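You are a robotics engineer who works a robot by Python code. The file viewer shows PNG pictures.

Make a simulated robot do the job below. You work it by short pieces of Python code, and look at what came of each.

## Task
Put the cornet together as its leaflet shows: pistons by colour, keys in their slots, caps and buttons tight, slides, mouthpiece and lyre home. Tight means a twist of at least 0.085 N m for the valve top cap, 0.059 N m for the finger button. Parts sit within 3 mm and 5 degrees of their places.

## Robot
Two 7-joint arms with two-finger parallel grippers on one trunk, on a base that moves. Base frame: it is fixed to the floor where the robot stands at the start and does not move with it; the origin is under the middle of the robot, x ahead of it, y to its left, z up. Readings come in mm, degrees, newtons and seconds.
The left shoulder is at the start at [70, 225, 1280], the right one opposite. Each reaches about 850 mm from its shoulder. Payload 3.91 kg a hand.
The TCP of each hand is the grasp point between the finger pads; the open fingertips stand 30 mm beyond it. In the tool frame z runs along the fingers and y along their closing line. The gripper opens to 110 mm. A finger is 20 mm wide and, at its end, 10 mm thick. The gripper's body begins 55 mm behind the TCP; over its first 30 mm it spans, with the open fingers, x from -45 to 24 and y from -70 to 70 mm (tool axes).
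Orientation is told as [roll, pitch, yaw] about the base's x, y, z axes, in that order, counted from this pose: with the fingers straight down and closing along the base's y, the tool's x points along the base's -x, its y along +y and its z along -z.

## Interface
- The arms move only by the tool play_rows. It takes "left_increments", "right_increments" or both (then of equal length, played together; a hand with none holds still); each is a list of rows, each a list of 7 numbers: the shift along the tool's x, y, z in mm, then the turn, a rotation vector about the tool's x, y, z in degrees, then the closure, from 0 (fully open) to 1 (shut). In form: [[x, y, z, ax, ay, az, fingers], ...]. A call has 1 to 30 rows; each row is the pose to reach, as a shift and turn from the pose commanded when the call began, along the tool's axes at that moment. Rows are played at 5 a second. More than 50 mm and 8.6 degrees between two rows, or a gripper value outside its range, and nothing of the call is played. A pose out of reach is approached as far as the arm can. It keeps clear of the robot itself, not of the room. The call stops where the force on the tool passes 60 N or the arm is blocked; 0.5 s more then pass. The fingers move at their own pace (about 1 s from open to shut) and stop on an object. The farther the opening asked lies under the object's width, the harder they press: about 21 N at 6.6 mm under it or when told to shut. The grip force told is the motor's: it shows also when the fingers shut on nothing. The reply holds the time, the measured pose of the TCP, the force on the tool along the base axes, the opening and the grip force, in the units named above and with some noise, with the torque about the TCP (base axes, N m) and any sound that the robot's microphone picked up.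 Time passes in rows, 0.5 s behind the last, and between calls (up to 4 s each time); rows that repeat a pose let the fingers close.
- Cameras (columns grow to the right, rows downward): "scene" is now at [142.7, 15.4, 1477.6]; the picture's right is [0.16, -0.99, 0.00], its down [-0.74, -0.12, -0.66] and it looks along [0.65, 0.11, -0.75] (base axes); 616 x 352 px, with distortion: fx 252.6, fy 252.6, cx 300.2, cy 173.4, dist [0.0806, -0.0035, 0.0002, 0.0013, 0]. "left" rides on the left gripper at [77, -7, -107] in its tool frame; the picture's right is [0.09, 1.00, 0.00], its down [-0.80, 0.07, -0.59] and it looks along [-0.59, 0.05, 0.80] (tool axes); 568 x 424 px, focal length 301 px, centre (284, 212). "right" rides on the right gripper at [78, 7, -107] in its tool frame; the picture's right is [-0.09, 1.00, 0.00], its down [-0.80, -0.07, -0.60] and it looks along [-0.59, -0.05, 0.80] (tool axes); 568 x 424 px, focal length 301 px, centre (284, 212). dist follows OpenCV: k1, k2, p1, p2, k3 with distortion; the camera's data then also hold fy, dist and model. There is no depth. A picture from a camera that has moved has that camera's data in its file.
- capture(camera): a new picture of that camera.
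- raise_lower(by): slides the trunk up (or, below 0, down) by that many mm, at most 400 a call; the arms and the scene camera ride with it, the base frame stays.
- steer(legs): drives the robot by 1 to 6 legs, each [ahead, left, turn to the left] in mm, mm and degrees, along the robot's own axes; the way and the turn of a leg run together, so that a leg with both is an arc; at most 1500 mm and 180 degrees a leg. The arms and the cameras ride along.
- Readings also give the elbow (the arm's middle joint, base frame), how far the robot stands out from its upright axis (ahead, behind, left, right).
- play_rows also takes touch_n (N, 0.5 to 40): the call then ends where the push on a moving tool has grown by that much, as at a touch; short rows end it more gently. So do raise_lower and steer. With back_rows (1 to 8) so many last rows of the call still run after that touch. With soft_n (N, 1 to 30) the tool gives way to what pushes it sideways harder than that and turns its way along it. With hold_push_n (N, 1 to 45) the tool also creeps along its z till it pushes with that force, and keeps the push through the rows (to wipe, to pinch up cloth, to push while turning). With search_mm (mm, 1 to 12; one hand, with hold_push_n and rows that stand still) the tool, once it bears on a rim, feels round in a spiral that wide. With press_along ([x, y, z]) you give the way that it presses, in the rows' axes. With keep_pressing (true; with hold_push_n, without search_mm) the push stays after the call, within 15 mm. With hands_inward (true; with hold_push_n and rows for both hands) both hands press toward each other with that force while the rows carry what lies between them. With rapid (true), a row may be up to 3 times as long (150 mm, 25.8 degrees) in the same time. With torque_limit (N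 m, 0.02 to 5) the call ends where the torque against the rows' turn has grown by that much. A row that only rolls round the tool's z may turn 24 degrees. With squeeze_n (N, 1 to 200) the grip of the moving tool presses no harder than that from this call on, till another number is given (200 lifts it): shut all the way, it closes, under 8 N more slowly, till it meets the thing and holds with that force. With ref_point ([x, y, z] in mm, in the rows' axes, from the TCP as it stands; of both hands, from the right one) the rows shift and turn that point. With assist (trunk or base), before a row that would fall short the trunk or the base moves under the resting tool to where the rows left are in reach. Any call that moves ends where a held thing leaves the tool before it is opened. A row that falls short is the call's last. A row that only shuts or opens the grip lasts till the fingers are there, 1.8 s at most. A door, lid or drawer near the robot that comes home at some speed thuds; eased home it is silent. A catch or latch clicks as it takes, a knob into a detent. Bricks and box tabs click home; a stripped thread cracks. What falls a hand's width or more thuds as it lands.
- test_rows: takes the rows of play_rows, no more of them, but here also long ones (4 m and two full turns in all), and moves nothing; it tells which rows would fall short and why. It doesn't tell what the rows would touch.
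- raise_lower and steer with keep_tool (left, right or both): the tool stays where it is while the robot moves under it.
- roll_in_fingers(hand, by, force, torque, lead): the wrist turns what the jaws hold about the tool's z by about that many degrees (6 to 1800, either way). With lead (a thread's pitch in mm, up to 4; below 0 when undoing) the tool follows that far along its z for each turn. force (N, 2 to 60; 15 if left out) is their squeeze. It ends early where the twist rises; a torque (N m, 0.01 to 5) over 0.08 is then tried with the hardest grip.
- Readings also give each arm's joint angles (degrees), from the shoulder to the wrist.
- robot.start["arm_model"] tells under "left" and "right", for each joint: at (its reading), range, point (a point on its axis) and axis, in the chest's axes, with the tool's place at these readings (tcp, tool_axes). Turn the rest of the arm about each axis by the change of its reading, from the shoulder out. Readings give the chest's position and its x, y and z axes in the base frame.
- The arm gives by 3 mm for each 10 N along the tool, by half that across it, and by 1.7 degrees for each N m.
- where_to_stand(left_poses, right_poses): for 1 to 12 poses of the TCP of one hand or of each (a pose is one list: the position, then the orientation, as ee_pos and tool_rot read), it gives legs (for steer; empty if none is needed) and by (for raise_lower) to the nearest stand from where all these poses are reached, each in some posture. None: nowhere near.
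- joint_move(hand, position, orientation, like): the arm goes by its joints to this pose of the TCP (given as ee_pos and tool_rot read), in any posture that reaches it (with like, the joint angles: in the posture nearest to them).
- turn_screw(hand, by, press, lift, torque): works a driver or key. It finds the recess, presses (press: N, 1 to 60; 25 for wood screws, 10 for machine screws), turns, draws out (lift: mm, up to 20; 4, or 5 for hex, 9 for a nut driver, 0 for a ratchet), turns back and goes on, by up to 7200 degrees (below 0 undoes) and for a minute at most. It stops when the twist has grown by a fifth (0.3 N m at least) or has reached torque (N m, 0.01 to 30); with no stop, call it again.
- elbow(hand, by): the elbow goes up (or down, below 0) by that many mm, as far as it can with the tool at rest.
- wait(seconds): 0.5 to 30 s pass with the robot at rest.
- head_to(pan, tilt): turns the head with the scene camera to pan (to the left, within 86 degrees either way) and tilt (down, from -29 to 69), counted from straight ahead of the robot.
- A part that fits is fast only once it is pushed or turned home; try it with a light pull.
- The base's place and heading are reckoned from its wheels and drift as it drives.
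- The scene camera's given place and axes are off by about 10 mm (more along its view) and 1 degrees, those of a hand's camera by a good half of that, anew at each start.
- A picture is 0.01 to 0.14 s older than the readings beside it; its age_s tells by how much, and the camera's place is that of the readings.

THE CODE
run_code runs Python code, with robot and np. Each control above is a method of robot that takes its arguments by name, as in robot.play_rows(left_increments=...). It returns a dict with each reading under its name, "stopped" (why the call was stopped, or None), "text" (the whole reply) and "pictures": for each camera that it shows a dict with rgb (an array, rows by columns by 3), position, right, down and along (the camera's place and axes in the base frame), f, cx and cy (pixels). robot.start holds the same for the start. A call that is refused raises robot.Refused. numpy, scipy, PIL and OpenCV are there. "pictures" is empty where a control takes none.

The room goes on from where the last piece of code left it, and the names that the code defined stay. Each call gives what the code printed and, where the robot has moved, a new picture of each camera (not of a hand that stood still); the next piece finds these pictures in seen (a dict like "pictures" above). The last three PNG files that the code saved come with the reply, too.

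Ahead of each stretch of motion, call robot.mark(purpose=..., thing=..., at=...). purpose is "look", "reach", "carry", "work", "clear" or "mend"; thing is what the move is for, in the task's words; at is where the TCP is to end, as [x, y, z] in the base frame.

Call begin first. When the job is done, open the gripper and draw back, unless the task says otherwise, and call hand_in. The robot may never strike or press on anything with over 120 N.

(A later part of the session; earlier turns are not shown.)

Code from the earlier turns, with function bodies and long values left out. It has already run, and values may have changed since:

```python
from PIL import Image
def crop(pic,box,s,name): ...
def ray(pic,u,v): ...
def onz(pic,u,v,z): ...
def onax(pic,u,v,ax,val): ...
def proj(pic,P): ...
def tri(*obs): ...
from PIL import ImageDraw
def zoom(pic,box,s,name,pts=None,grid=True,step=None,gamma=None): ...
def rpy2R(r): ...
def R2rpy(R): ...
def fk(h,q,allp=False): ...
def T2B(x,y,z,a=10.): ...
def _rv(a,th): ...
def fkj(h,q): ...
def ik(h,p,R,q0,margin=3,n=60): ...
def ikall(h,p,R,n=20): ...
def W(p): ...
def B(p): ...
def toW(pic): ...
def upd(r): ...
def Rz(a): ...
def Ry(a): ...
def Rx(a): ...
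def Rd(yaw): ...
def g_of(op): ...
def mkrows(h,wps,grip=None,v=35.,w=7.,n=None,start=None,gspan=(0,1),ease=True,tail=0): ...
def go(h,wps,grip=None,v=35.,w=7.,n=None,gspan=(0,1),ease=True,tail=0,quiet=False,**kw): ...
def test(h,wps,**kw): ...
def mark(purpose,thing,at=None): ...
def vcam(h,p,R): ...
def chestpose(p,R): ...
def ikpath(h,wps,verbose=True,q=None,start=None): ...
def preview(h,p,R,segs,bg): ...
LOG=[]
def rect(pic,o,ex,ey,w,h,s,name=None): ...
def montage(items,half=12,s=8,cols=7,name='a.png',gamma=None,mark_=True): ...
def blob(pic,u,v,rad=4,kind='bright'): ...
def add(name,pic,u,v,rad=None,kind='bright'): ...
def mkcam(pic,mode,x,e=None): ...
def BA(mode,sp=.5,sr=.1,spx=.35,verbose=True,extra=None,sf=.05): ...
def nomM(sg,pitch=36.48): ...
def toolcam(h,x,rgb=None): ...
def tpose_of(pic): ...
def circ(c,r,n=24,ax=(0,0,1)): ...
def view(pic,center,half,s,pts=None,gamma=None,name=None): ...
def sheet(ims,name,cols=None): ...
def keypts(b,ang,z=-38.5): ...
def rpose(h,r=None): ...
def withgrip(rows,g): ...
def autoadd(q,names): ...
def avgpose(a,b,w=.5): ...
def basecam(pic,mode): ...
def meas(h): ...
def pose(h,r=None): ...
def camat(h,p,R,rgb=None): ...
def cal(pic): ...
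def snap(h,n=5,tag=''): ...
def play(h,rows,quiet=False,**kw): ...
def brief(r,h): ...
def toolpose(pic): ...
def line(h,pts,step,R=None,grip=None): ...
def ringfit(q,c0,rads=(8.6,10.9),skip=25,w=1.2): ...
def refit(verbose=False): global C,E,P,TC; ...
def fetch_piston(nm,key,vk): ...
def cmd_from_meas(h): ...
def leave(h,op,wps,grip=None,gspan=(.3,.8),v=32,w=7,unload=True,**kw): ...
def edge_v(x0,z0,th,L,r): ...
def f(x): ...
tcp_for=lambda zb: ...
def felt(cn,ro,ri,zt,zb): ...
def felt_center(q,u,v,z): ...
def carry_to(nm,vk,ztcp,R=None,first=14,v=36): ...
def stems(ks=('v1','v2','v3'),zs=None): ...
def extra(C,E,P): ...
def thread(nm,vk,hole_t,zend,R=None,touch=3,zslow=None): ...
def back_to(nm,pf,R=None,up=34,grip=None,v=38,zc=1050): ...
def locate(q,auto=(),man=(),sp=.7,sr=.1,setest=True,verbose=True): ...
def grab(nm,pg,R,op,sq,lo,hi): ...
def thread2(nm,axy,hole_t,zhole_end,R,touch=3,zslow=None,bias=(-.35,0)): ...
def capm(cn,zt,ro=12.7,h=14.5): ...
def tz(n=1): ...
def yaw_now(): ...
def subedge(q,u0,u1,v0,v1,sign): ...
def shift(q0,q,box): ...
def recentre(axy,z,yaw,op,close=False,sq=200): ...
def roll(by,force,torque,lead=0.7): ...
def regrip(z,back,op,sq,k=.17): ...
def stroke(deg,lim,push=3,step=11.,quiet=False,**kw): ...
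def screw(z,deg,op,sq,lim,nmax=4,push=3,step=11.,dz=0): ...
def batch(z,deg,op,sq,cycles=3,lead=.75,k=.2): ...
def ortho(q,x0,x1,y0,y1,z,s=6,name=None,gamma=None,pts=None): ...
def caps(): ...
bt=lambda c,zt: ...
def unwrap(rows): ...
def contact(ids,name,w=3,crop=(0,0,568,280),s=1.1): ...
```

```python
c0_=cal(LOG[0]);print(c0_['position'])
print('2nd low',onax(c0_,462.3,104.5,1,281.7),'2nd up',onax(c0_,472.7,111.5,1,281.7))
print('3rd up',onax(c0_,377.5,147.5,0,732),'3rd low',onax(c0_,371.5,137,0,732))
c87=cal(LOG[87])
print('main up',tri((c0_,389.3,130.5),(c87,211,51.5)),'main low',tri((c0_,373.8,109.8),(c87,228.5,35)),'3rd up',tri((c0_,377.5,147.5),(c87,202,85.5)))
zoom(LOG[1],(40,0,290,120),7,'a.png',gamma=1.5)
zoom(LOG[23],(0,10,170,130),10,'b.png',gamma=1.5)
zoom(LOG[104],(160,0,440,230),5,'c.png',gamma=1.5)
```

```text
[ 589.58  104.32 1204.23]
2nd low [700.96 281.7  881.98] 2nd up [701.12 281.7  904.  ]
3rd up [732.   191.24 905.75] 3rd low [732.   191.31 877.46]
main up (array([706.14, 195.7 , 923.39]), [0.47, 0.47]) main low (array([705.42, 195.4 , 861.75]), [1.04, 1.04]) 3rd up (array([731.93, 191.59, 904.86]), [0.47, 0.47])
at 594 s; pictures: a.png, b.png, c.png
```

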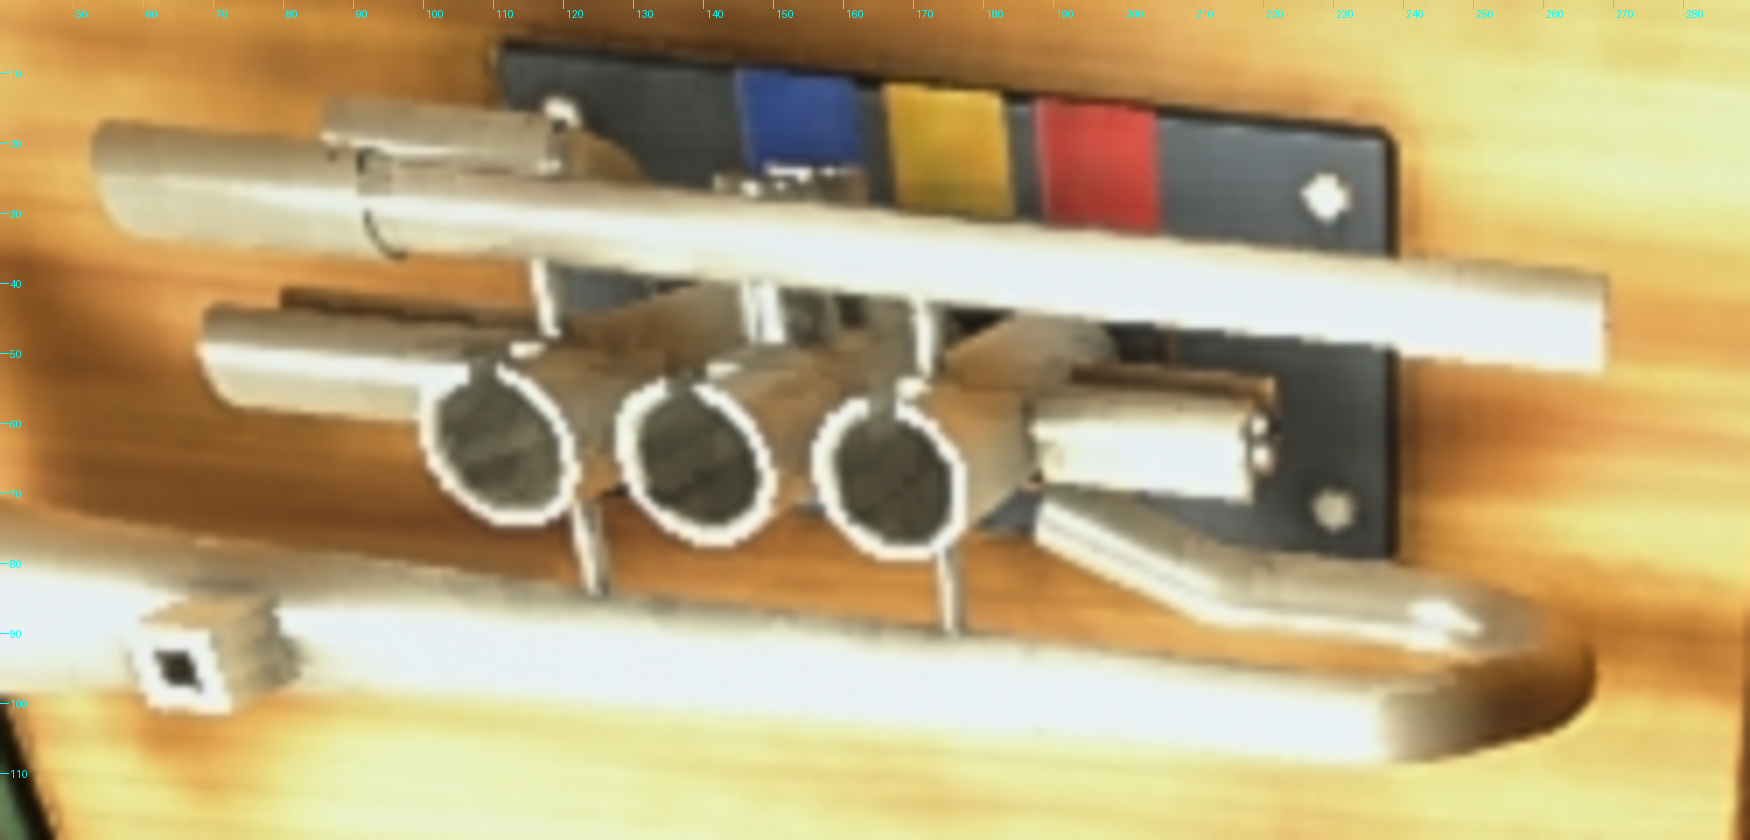

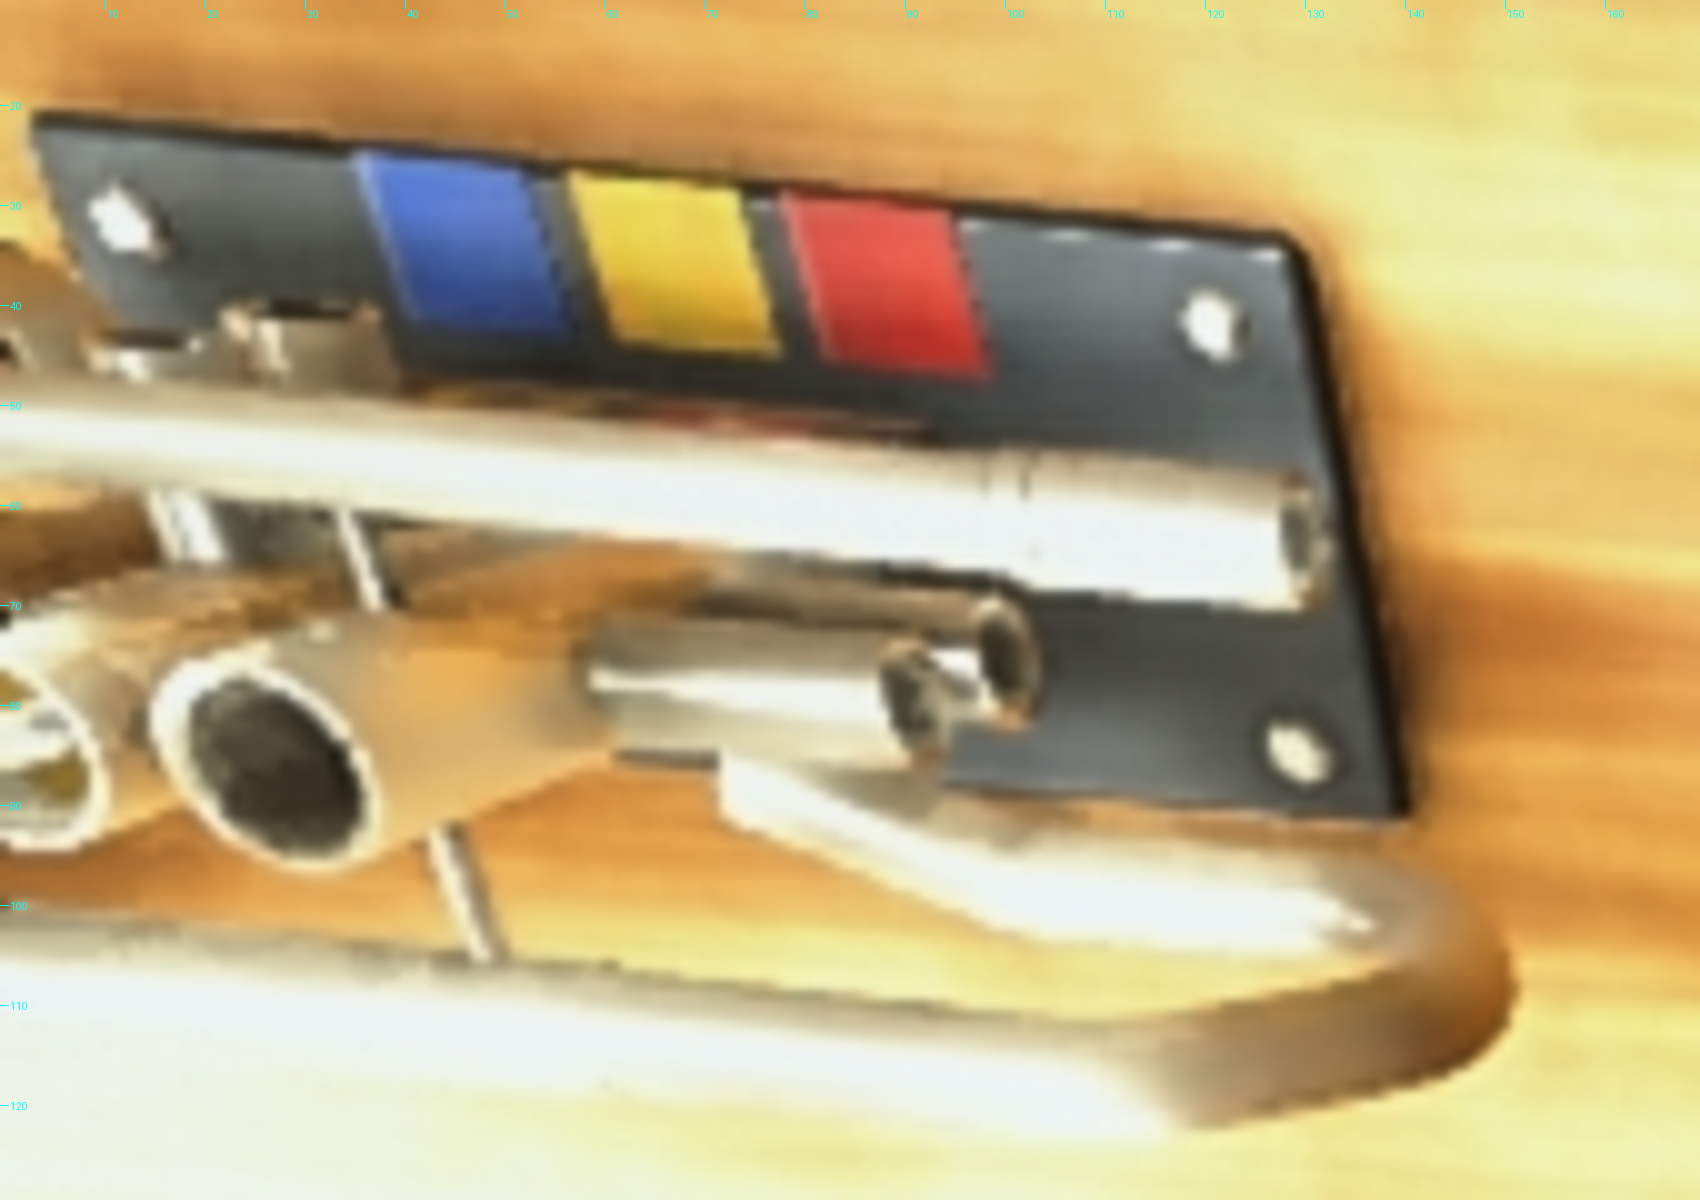

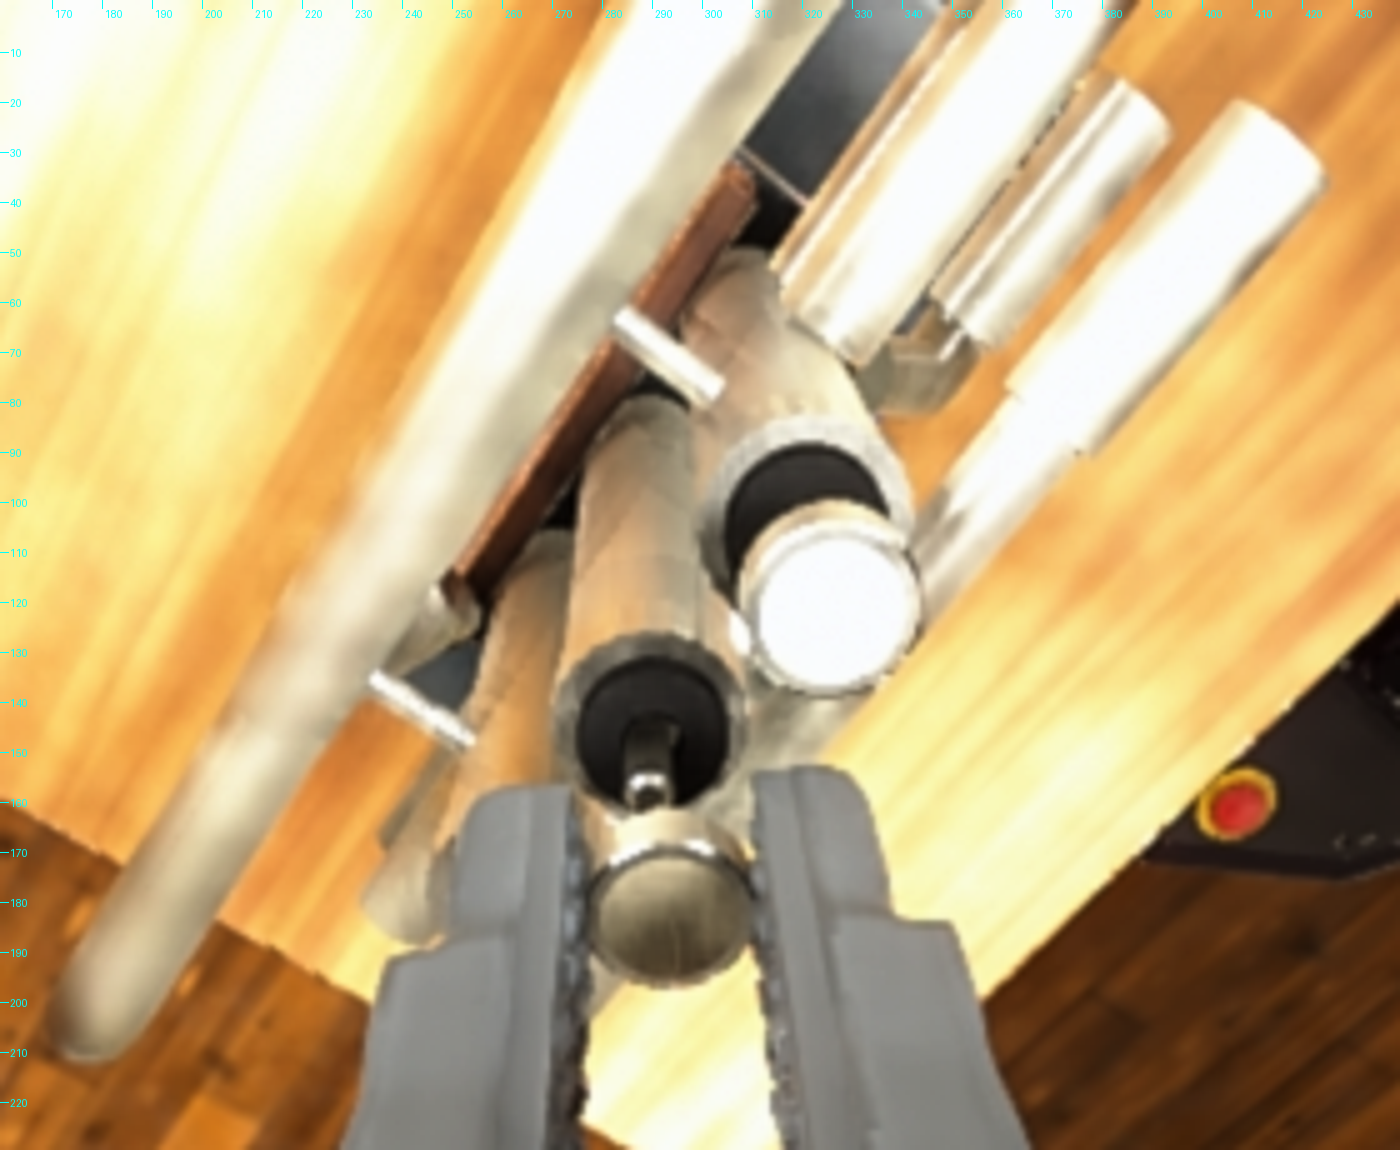

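```python
c23=cal(LOG[23]);c1_=cal(LOG[1]);c97=cal(LOG[97])
print('1st up',onax(c23,90.5,80,0,731.8),'low',onax(c23,99.8,75.3,0,731.8),'recv',onax(c23,130,63.5,0,706),tri((c23,130,63.5),(c1_,268.6,45.8)))
def cylpts(cam,a,b,r,nl=12,nc=20,ends=(1,1)):
    a=np.array(a,float);b=np.array(b,float);ax=(b-a)/np.linalg.norm(b-a);o=cam['position']-a;o=o-ax*(o@ax);D=np.linalg.norm(o);e1=o/D;e2=np.cross(ax,e1)
    cs=r/D;sn=np.sqrt(1-cs*cs);out=[]
    for sg in (1,-1): out+=[a+(b-a)*t+r*(cs*e1+sg*sn*e2) for t in np.linspace(0,1,nl)]
    for c,e in zip((a,b),ends):
        if e: out+=[c+r*(np.cos(t)*e1+np.sin(t)*e2) for t in np.linspace(0,2*np.pi,nc,endpoint=False)]
    return np.array(out)
TB=dict(s2l=([701,281.7,882],[721,281.7,882],7.2),s2u=([701,281.7,904],[721,281.7,904],7.2),
 s3u=([732,191.4,905],[732,242,905],7.2),s3l=([732,191.4,879],[732,242,879],7.2),
 mu=([706,195.6,923.4],[706,234,923.4],7.6),ml=([706,195.6,861.5],[706,234,861.5],7.6),
 s1u=([731.8,356,905],[731.8,321,905],7.2),s1l=([731.8,356,881],[731.8,321,881],7.2),
 rec=([706,421,923.4],[706,397,923.4],6.8))
def tubes(cam,keys=None): return np.vstack([cylpts(cam,*TB[k],ends=(1,0)) for k in (keys or TB)])
def ov(q,box,s,name,keys=None,gamma=1.4,extra=None):
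    c=cal(q);X=tubes(c,keys)
    if extra is not None: X=np.vstack([X,extra])
    return zoom(q,box,s,name,pts=proj(c,X),gamma=gamma)
ov(LOG[0],(355,65,568,190),8,'a.png');ov(LOG[87],(185,5,540,200),5,'b.png');ov(LOG[23],(0,10,170,130),10,'c.png')
```

```text
1st up [731.8  353.56 905.54] low [731.8  352.85 881.5 ] recv [706.   411.27 922.7 ] (array([706.59, 411.15, 922.27]), [0.5, 0.5])
at 594 s; pictures: a.png, b.png, c.png
```

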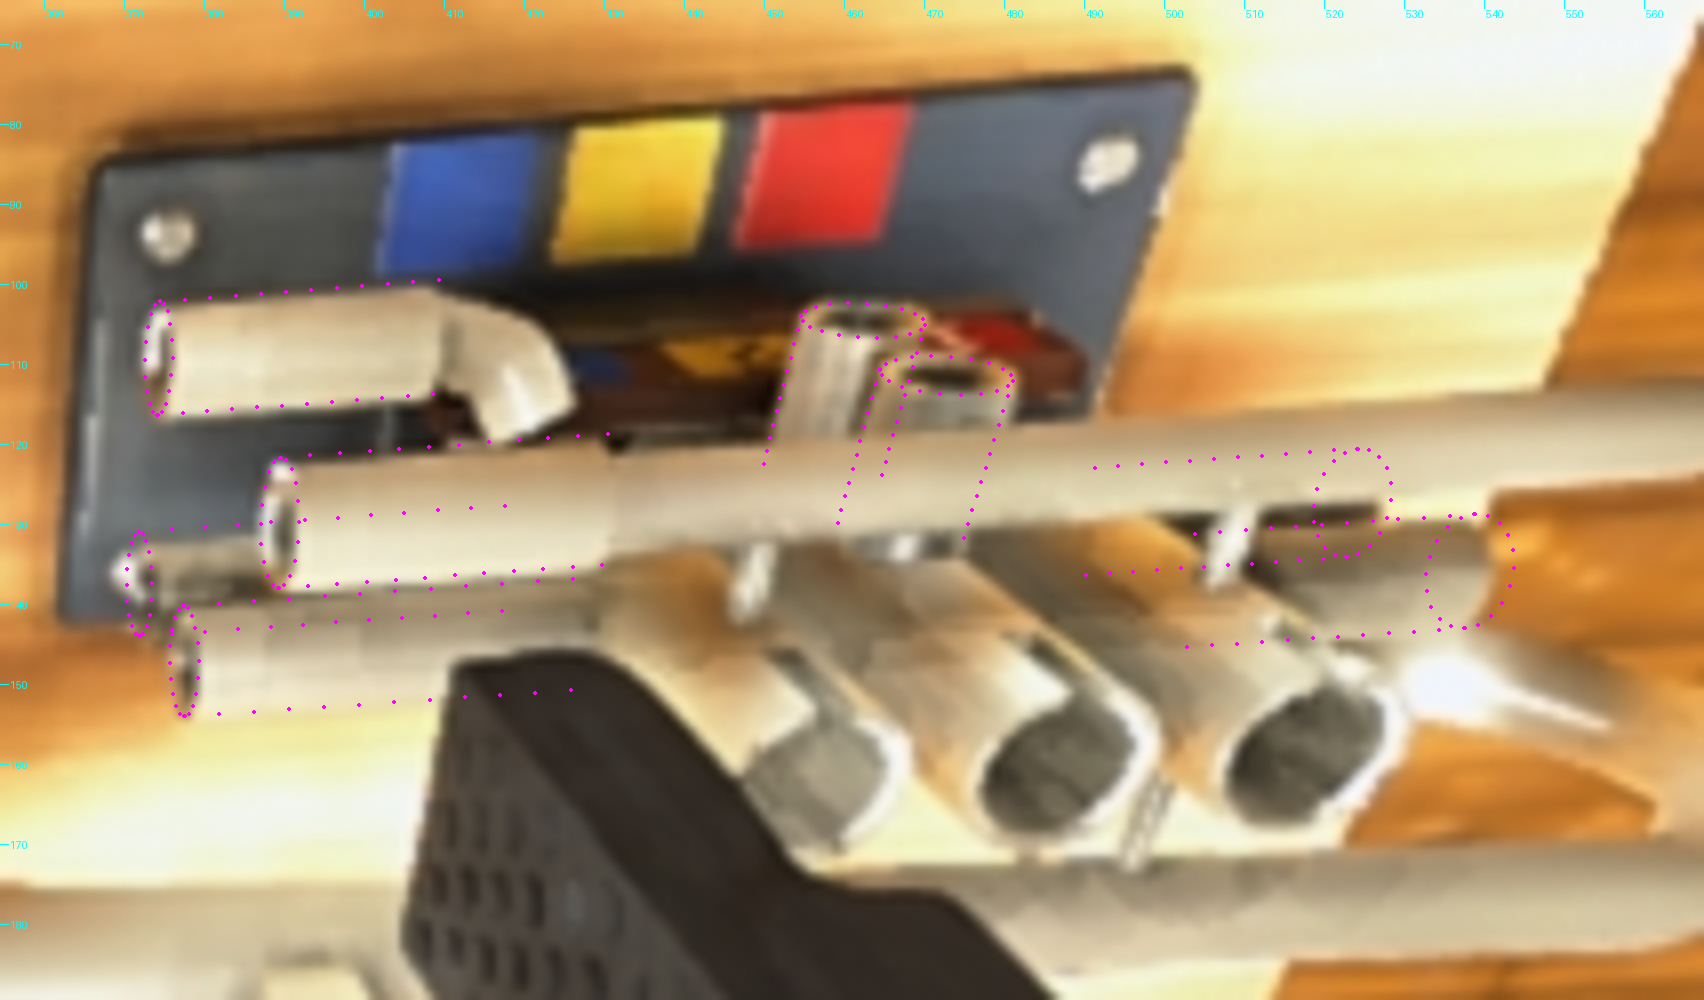

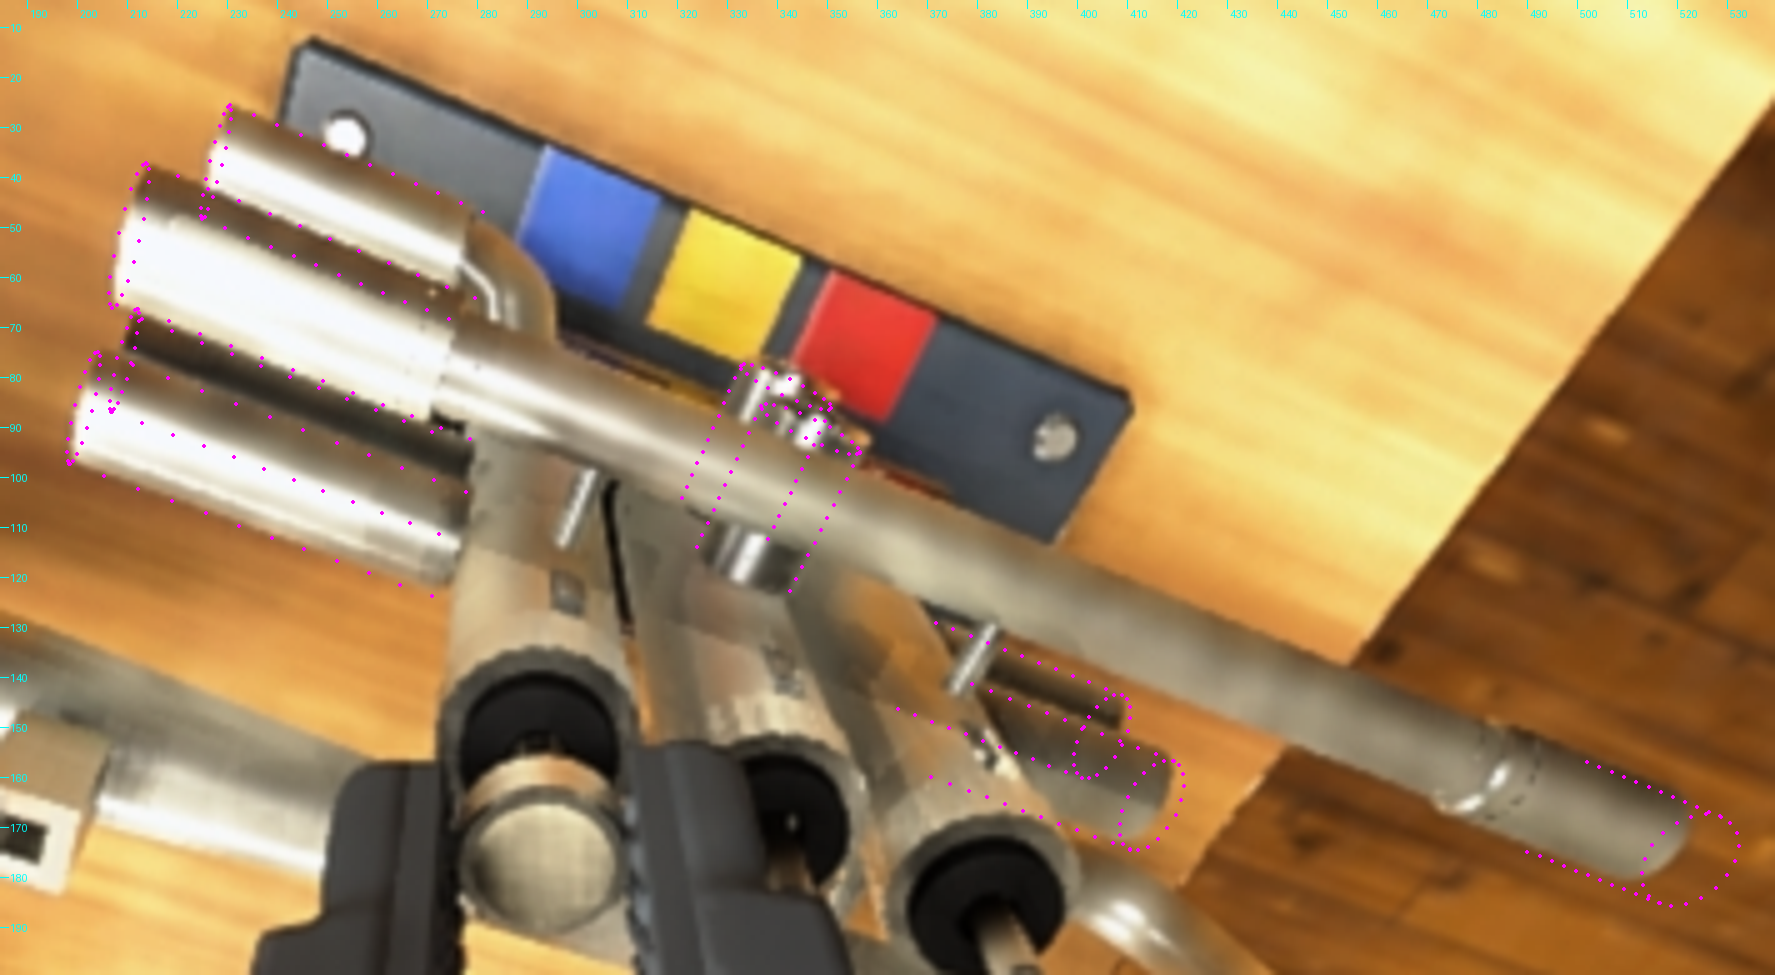

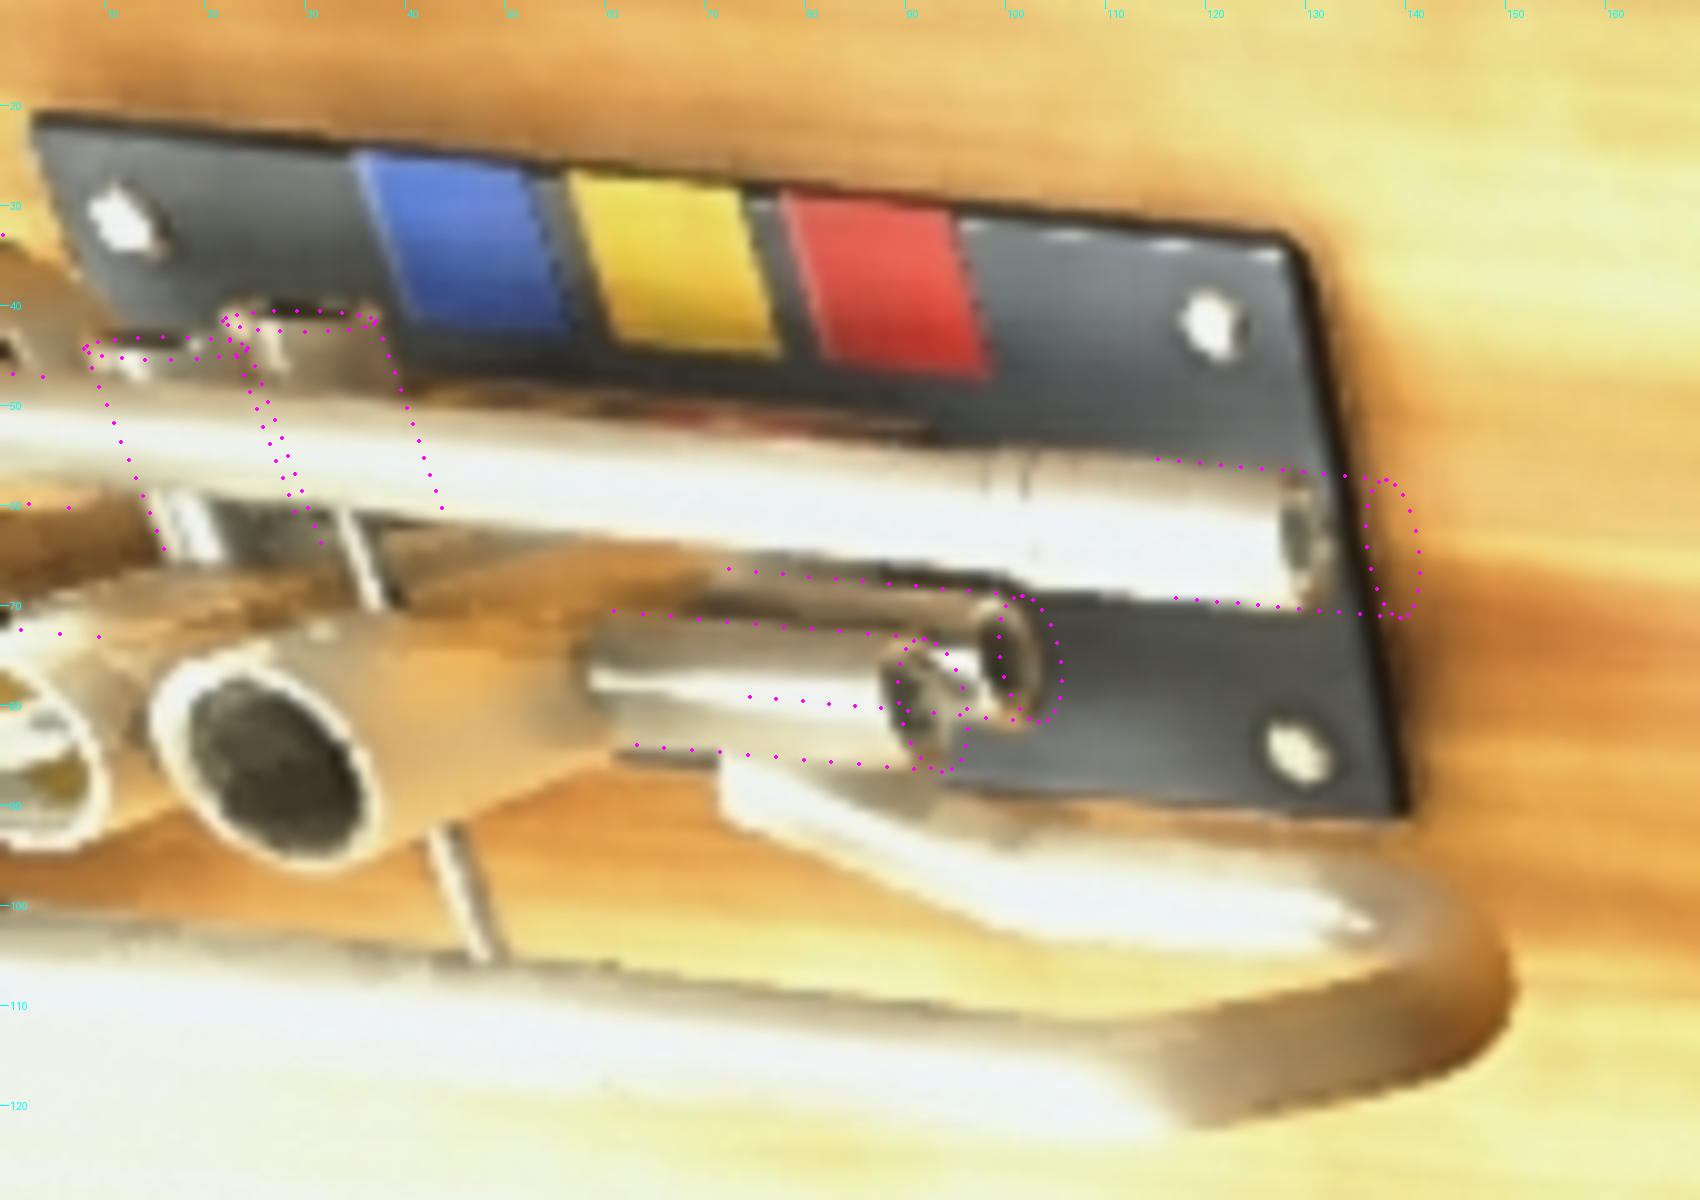

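```python
TB.update(s3l=([732,191.6,881],[732,242,881],7.1),s3u=([732,191.6,905],[732,242,905],7.1),s1u=([731.8,353.3,905],[731.8,321,905],7.1),s1l=([731.8,353.3,881],[731.8,321,881],7.1),rec=([706,411.2,923],[706,385,923],6.8))
contact([28,29,33,56,57,63,64,71,75,80,83,84,94,102,103],'a.png',w=3,s=1.12)
```

```text
at 594 s; pictures: a.png
```

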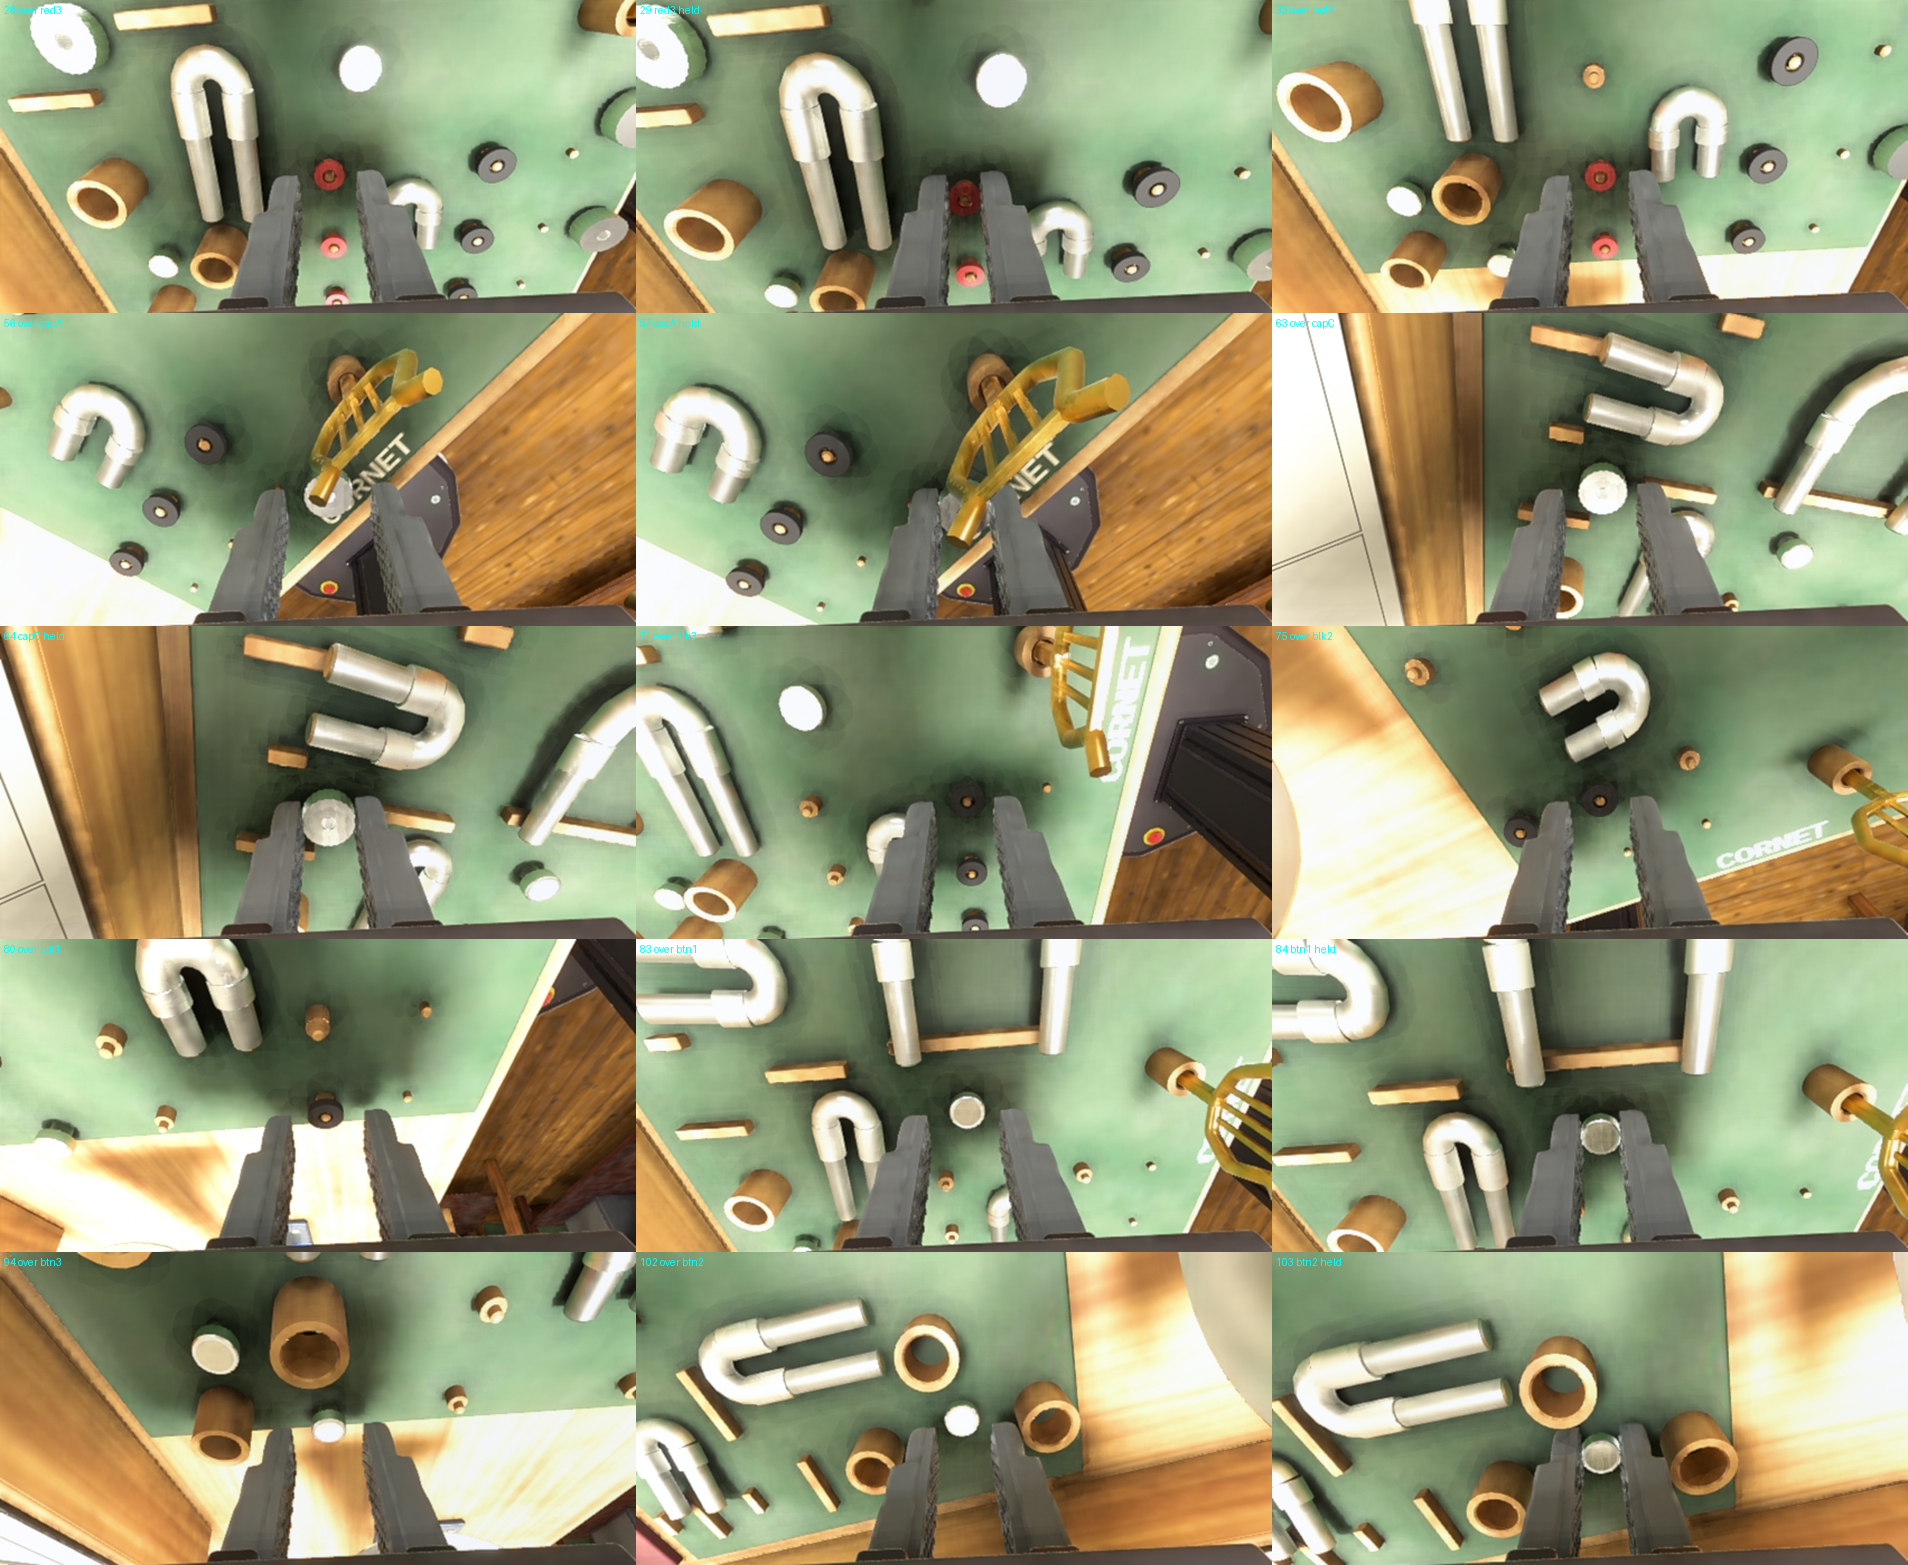

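```python
zoom(LOG[64],(200,0,440,150),7,'a.png')
ims=[zoom(LOG[83],(0,0,160,110),6,None),zoom(LOG[102],(0,130,140,270),6,None),zoom(LOG[5],(90,150,200,230),8,None),zoom(LOG[0],(0,100,200,260),4.6,None)]
sheet(ims,'b.png',2)
```

```text
at 594 s; pictures: a.png, b.png
```

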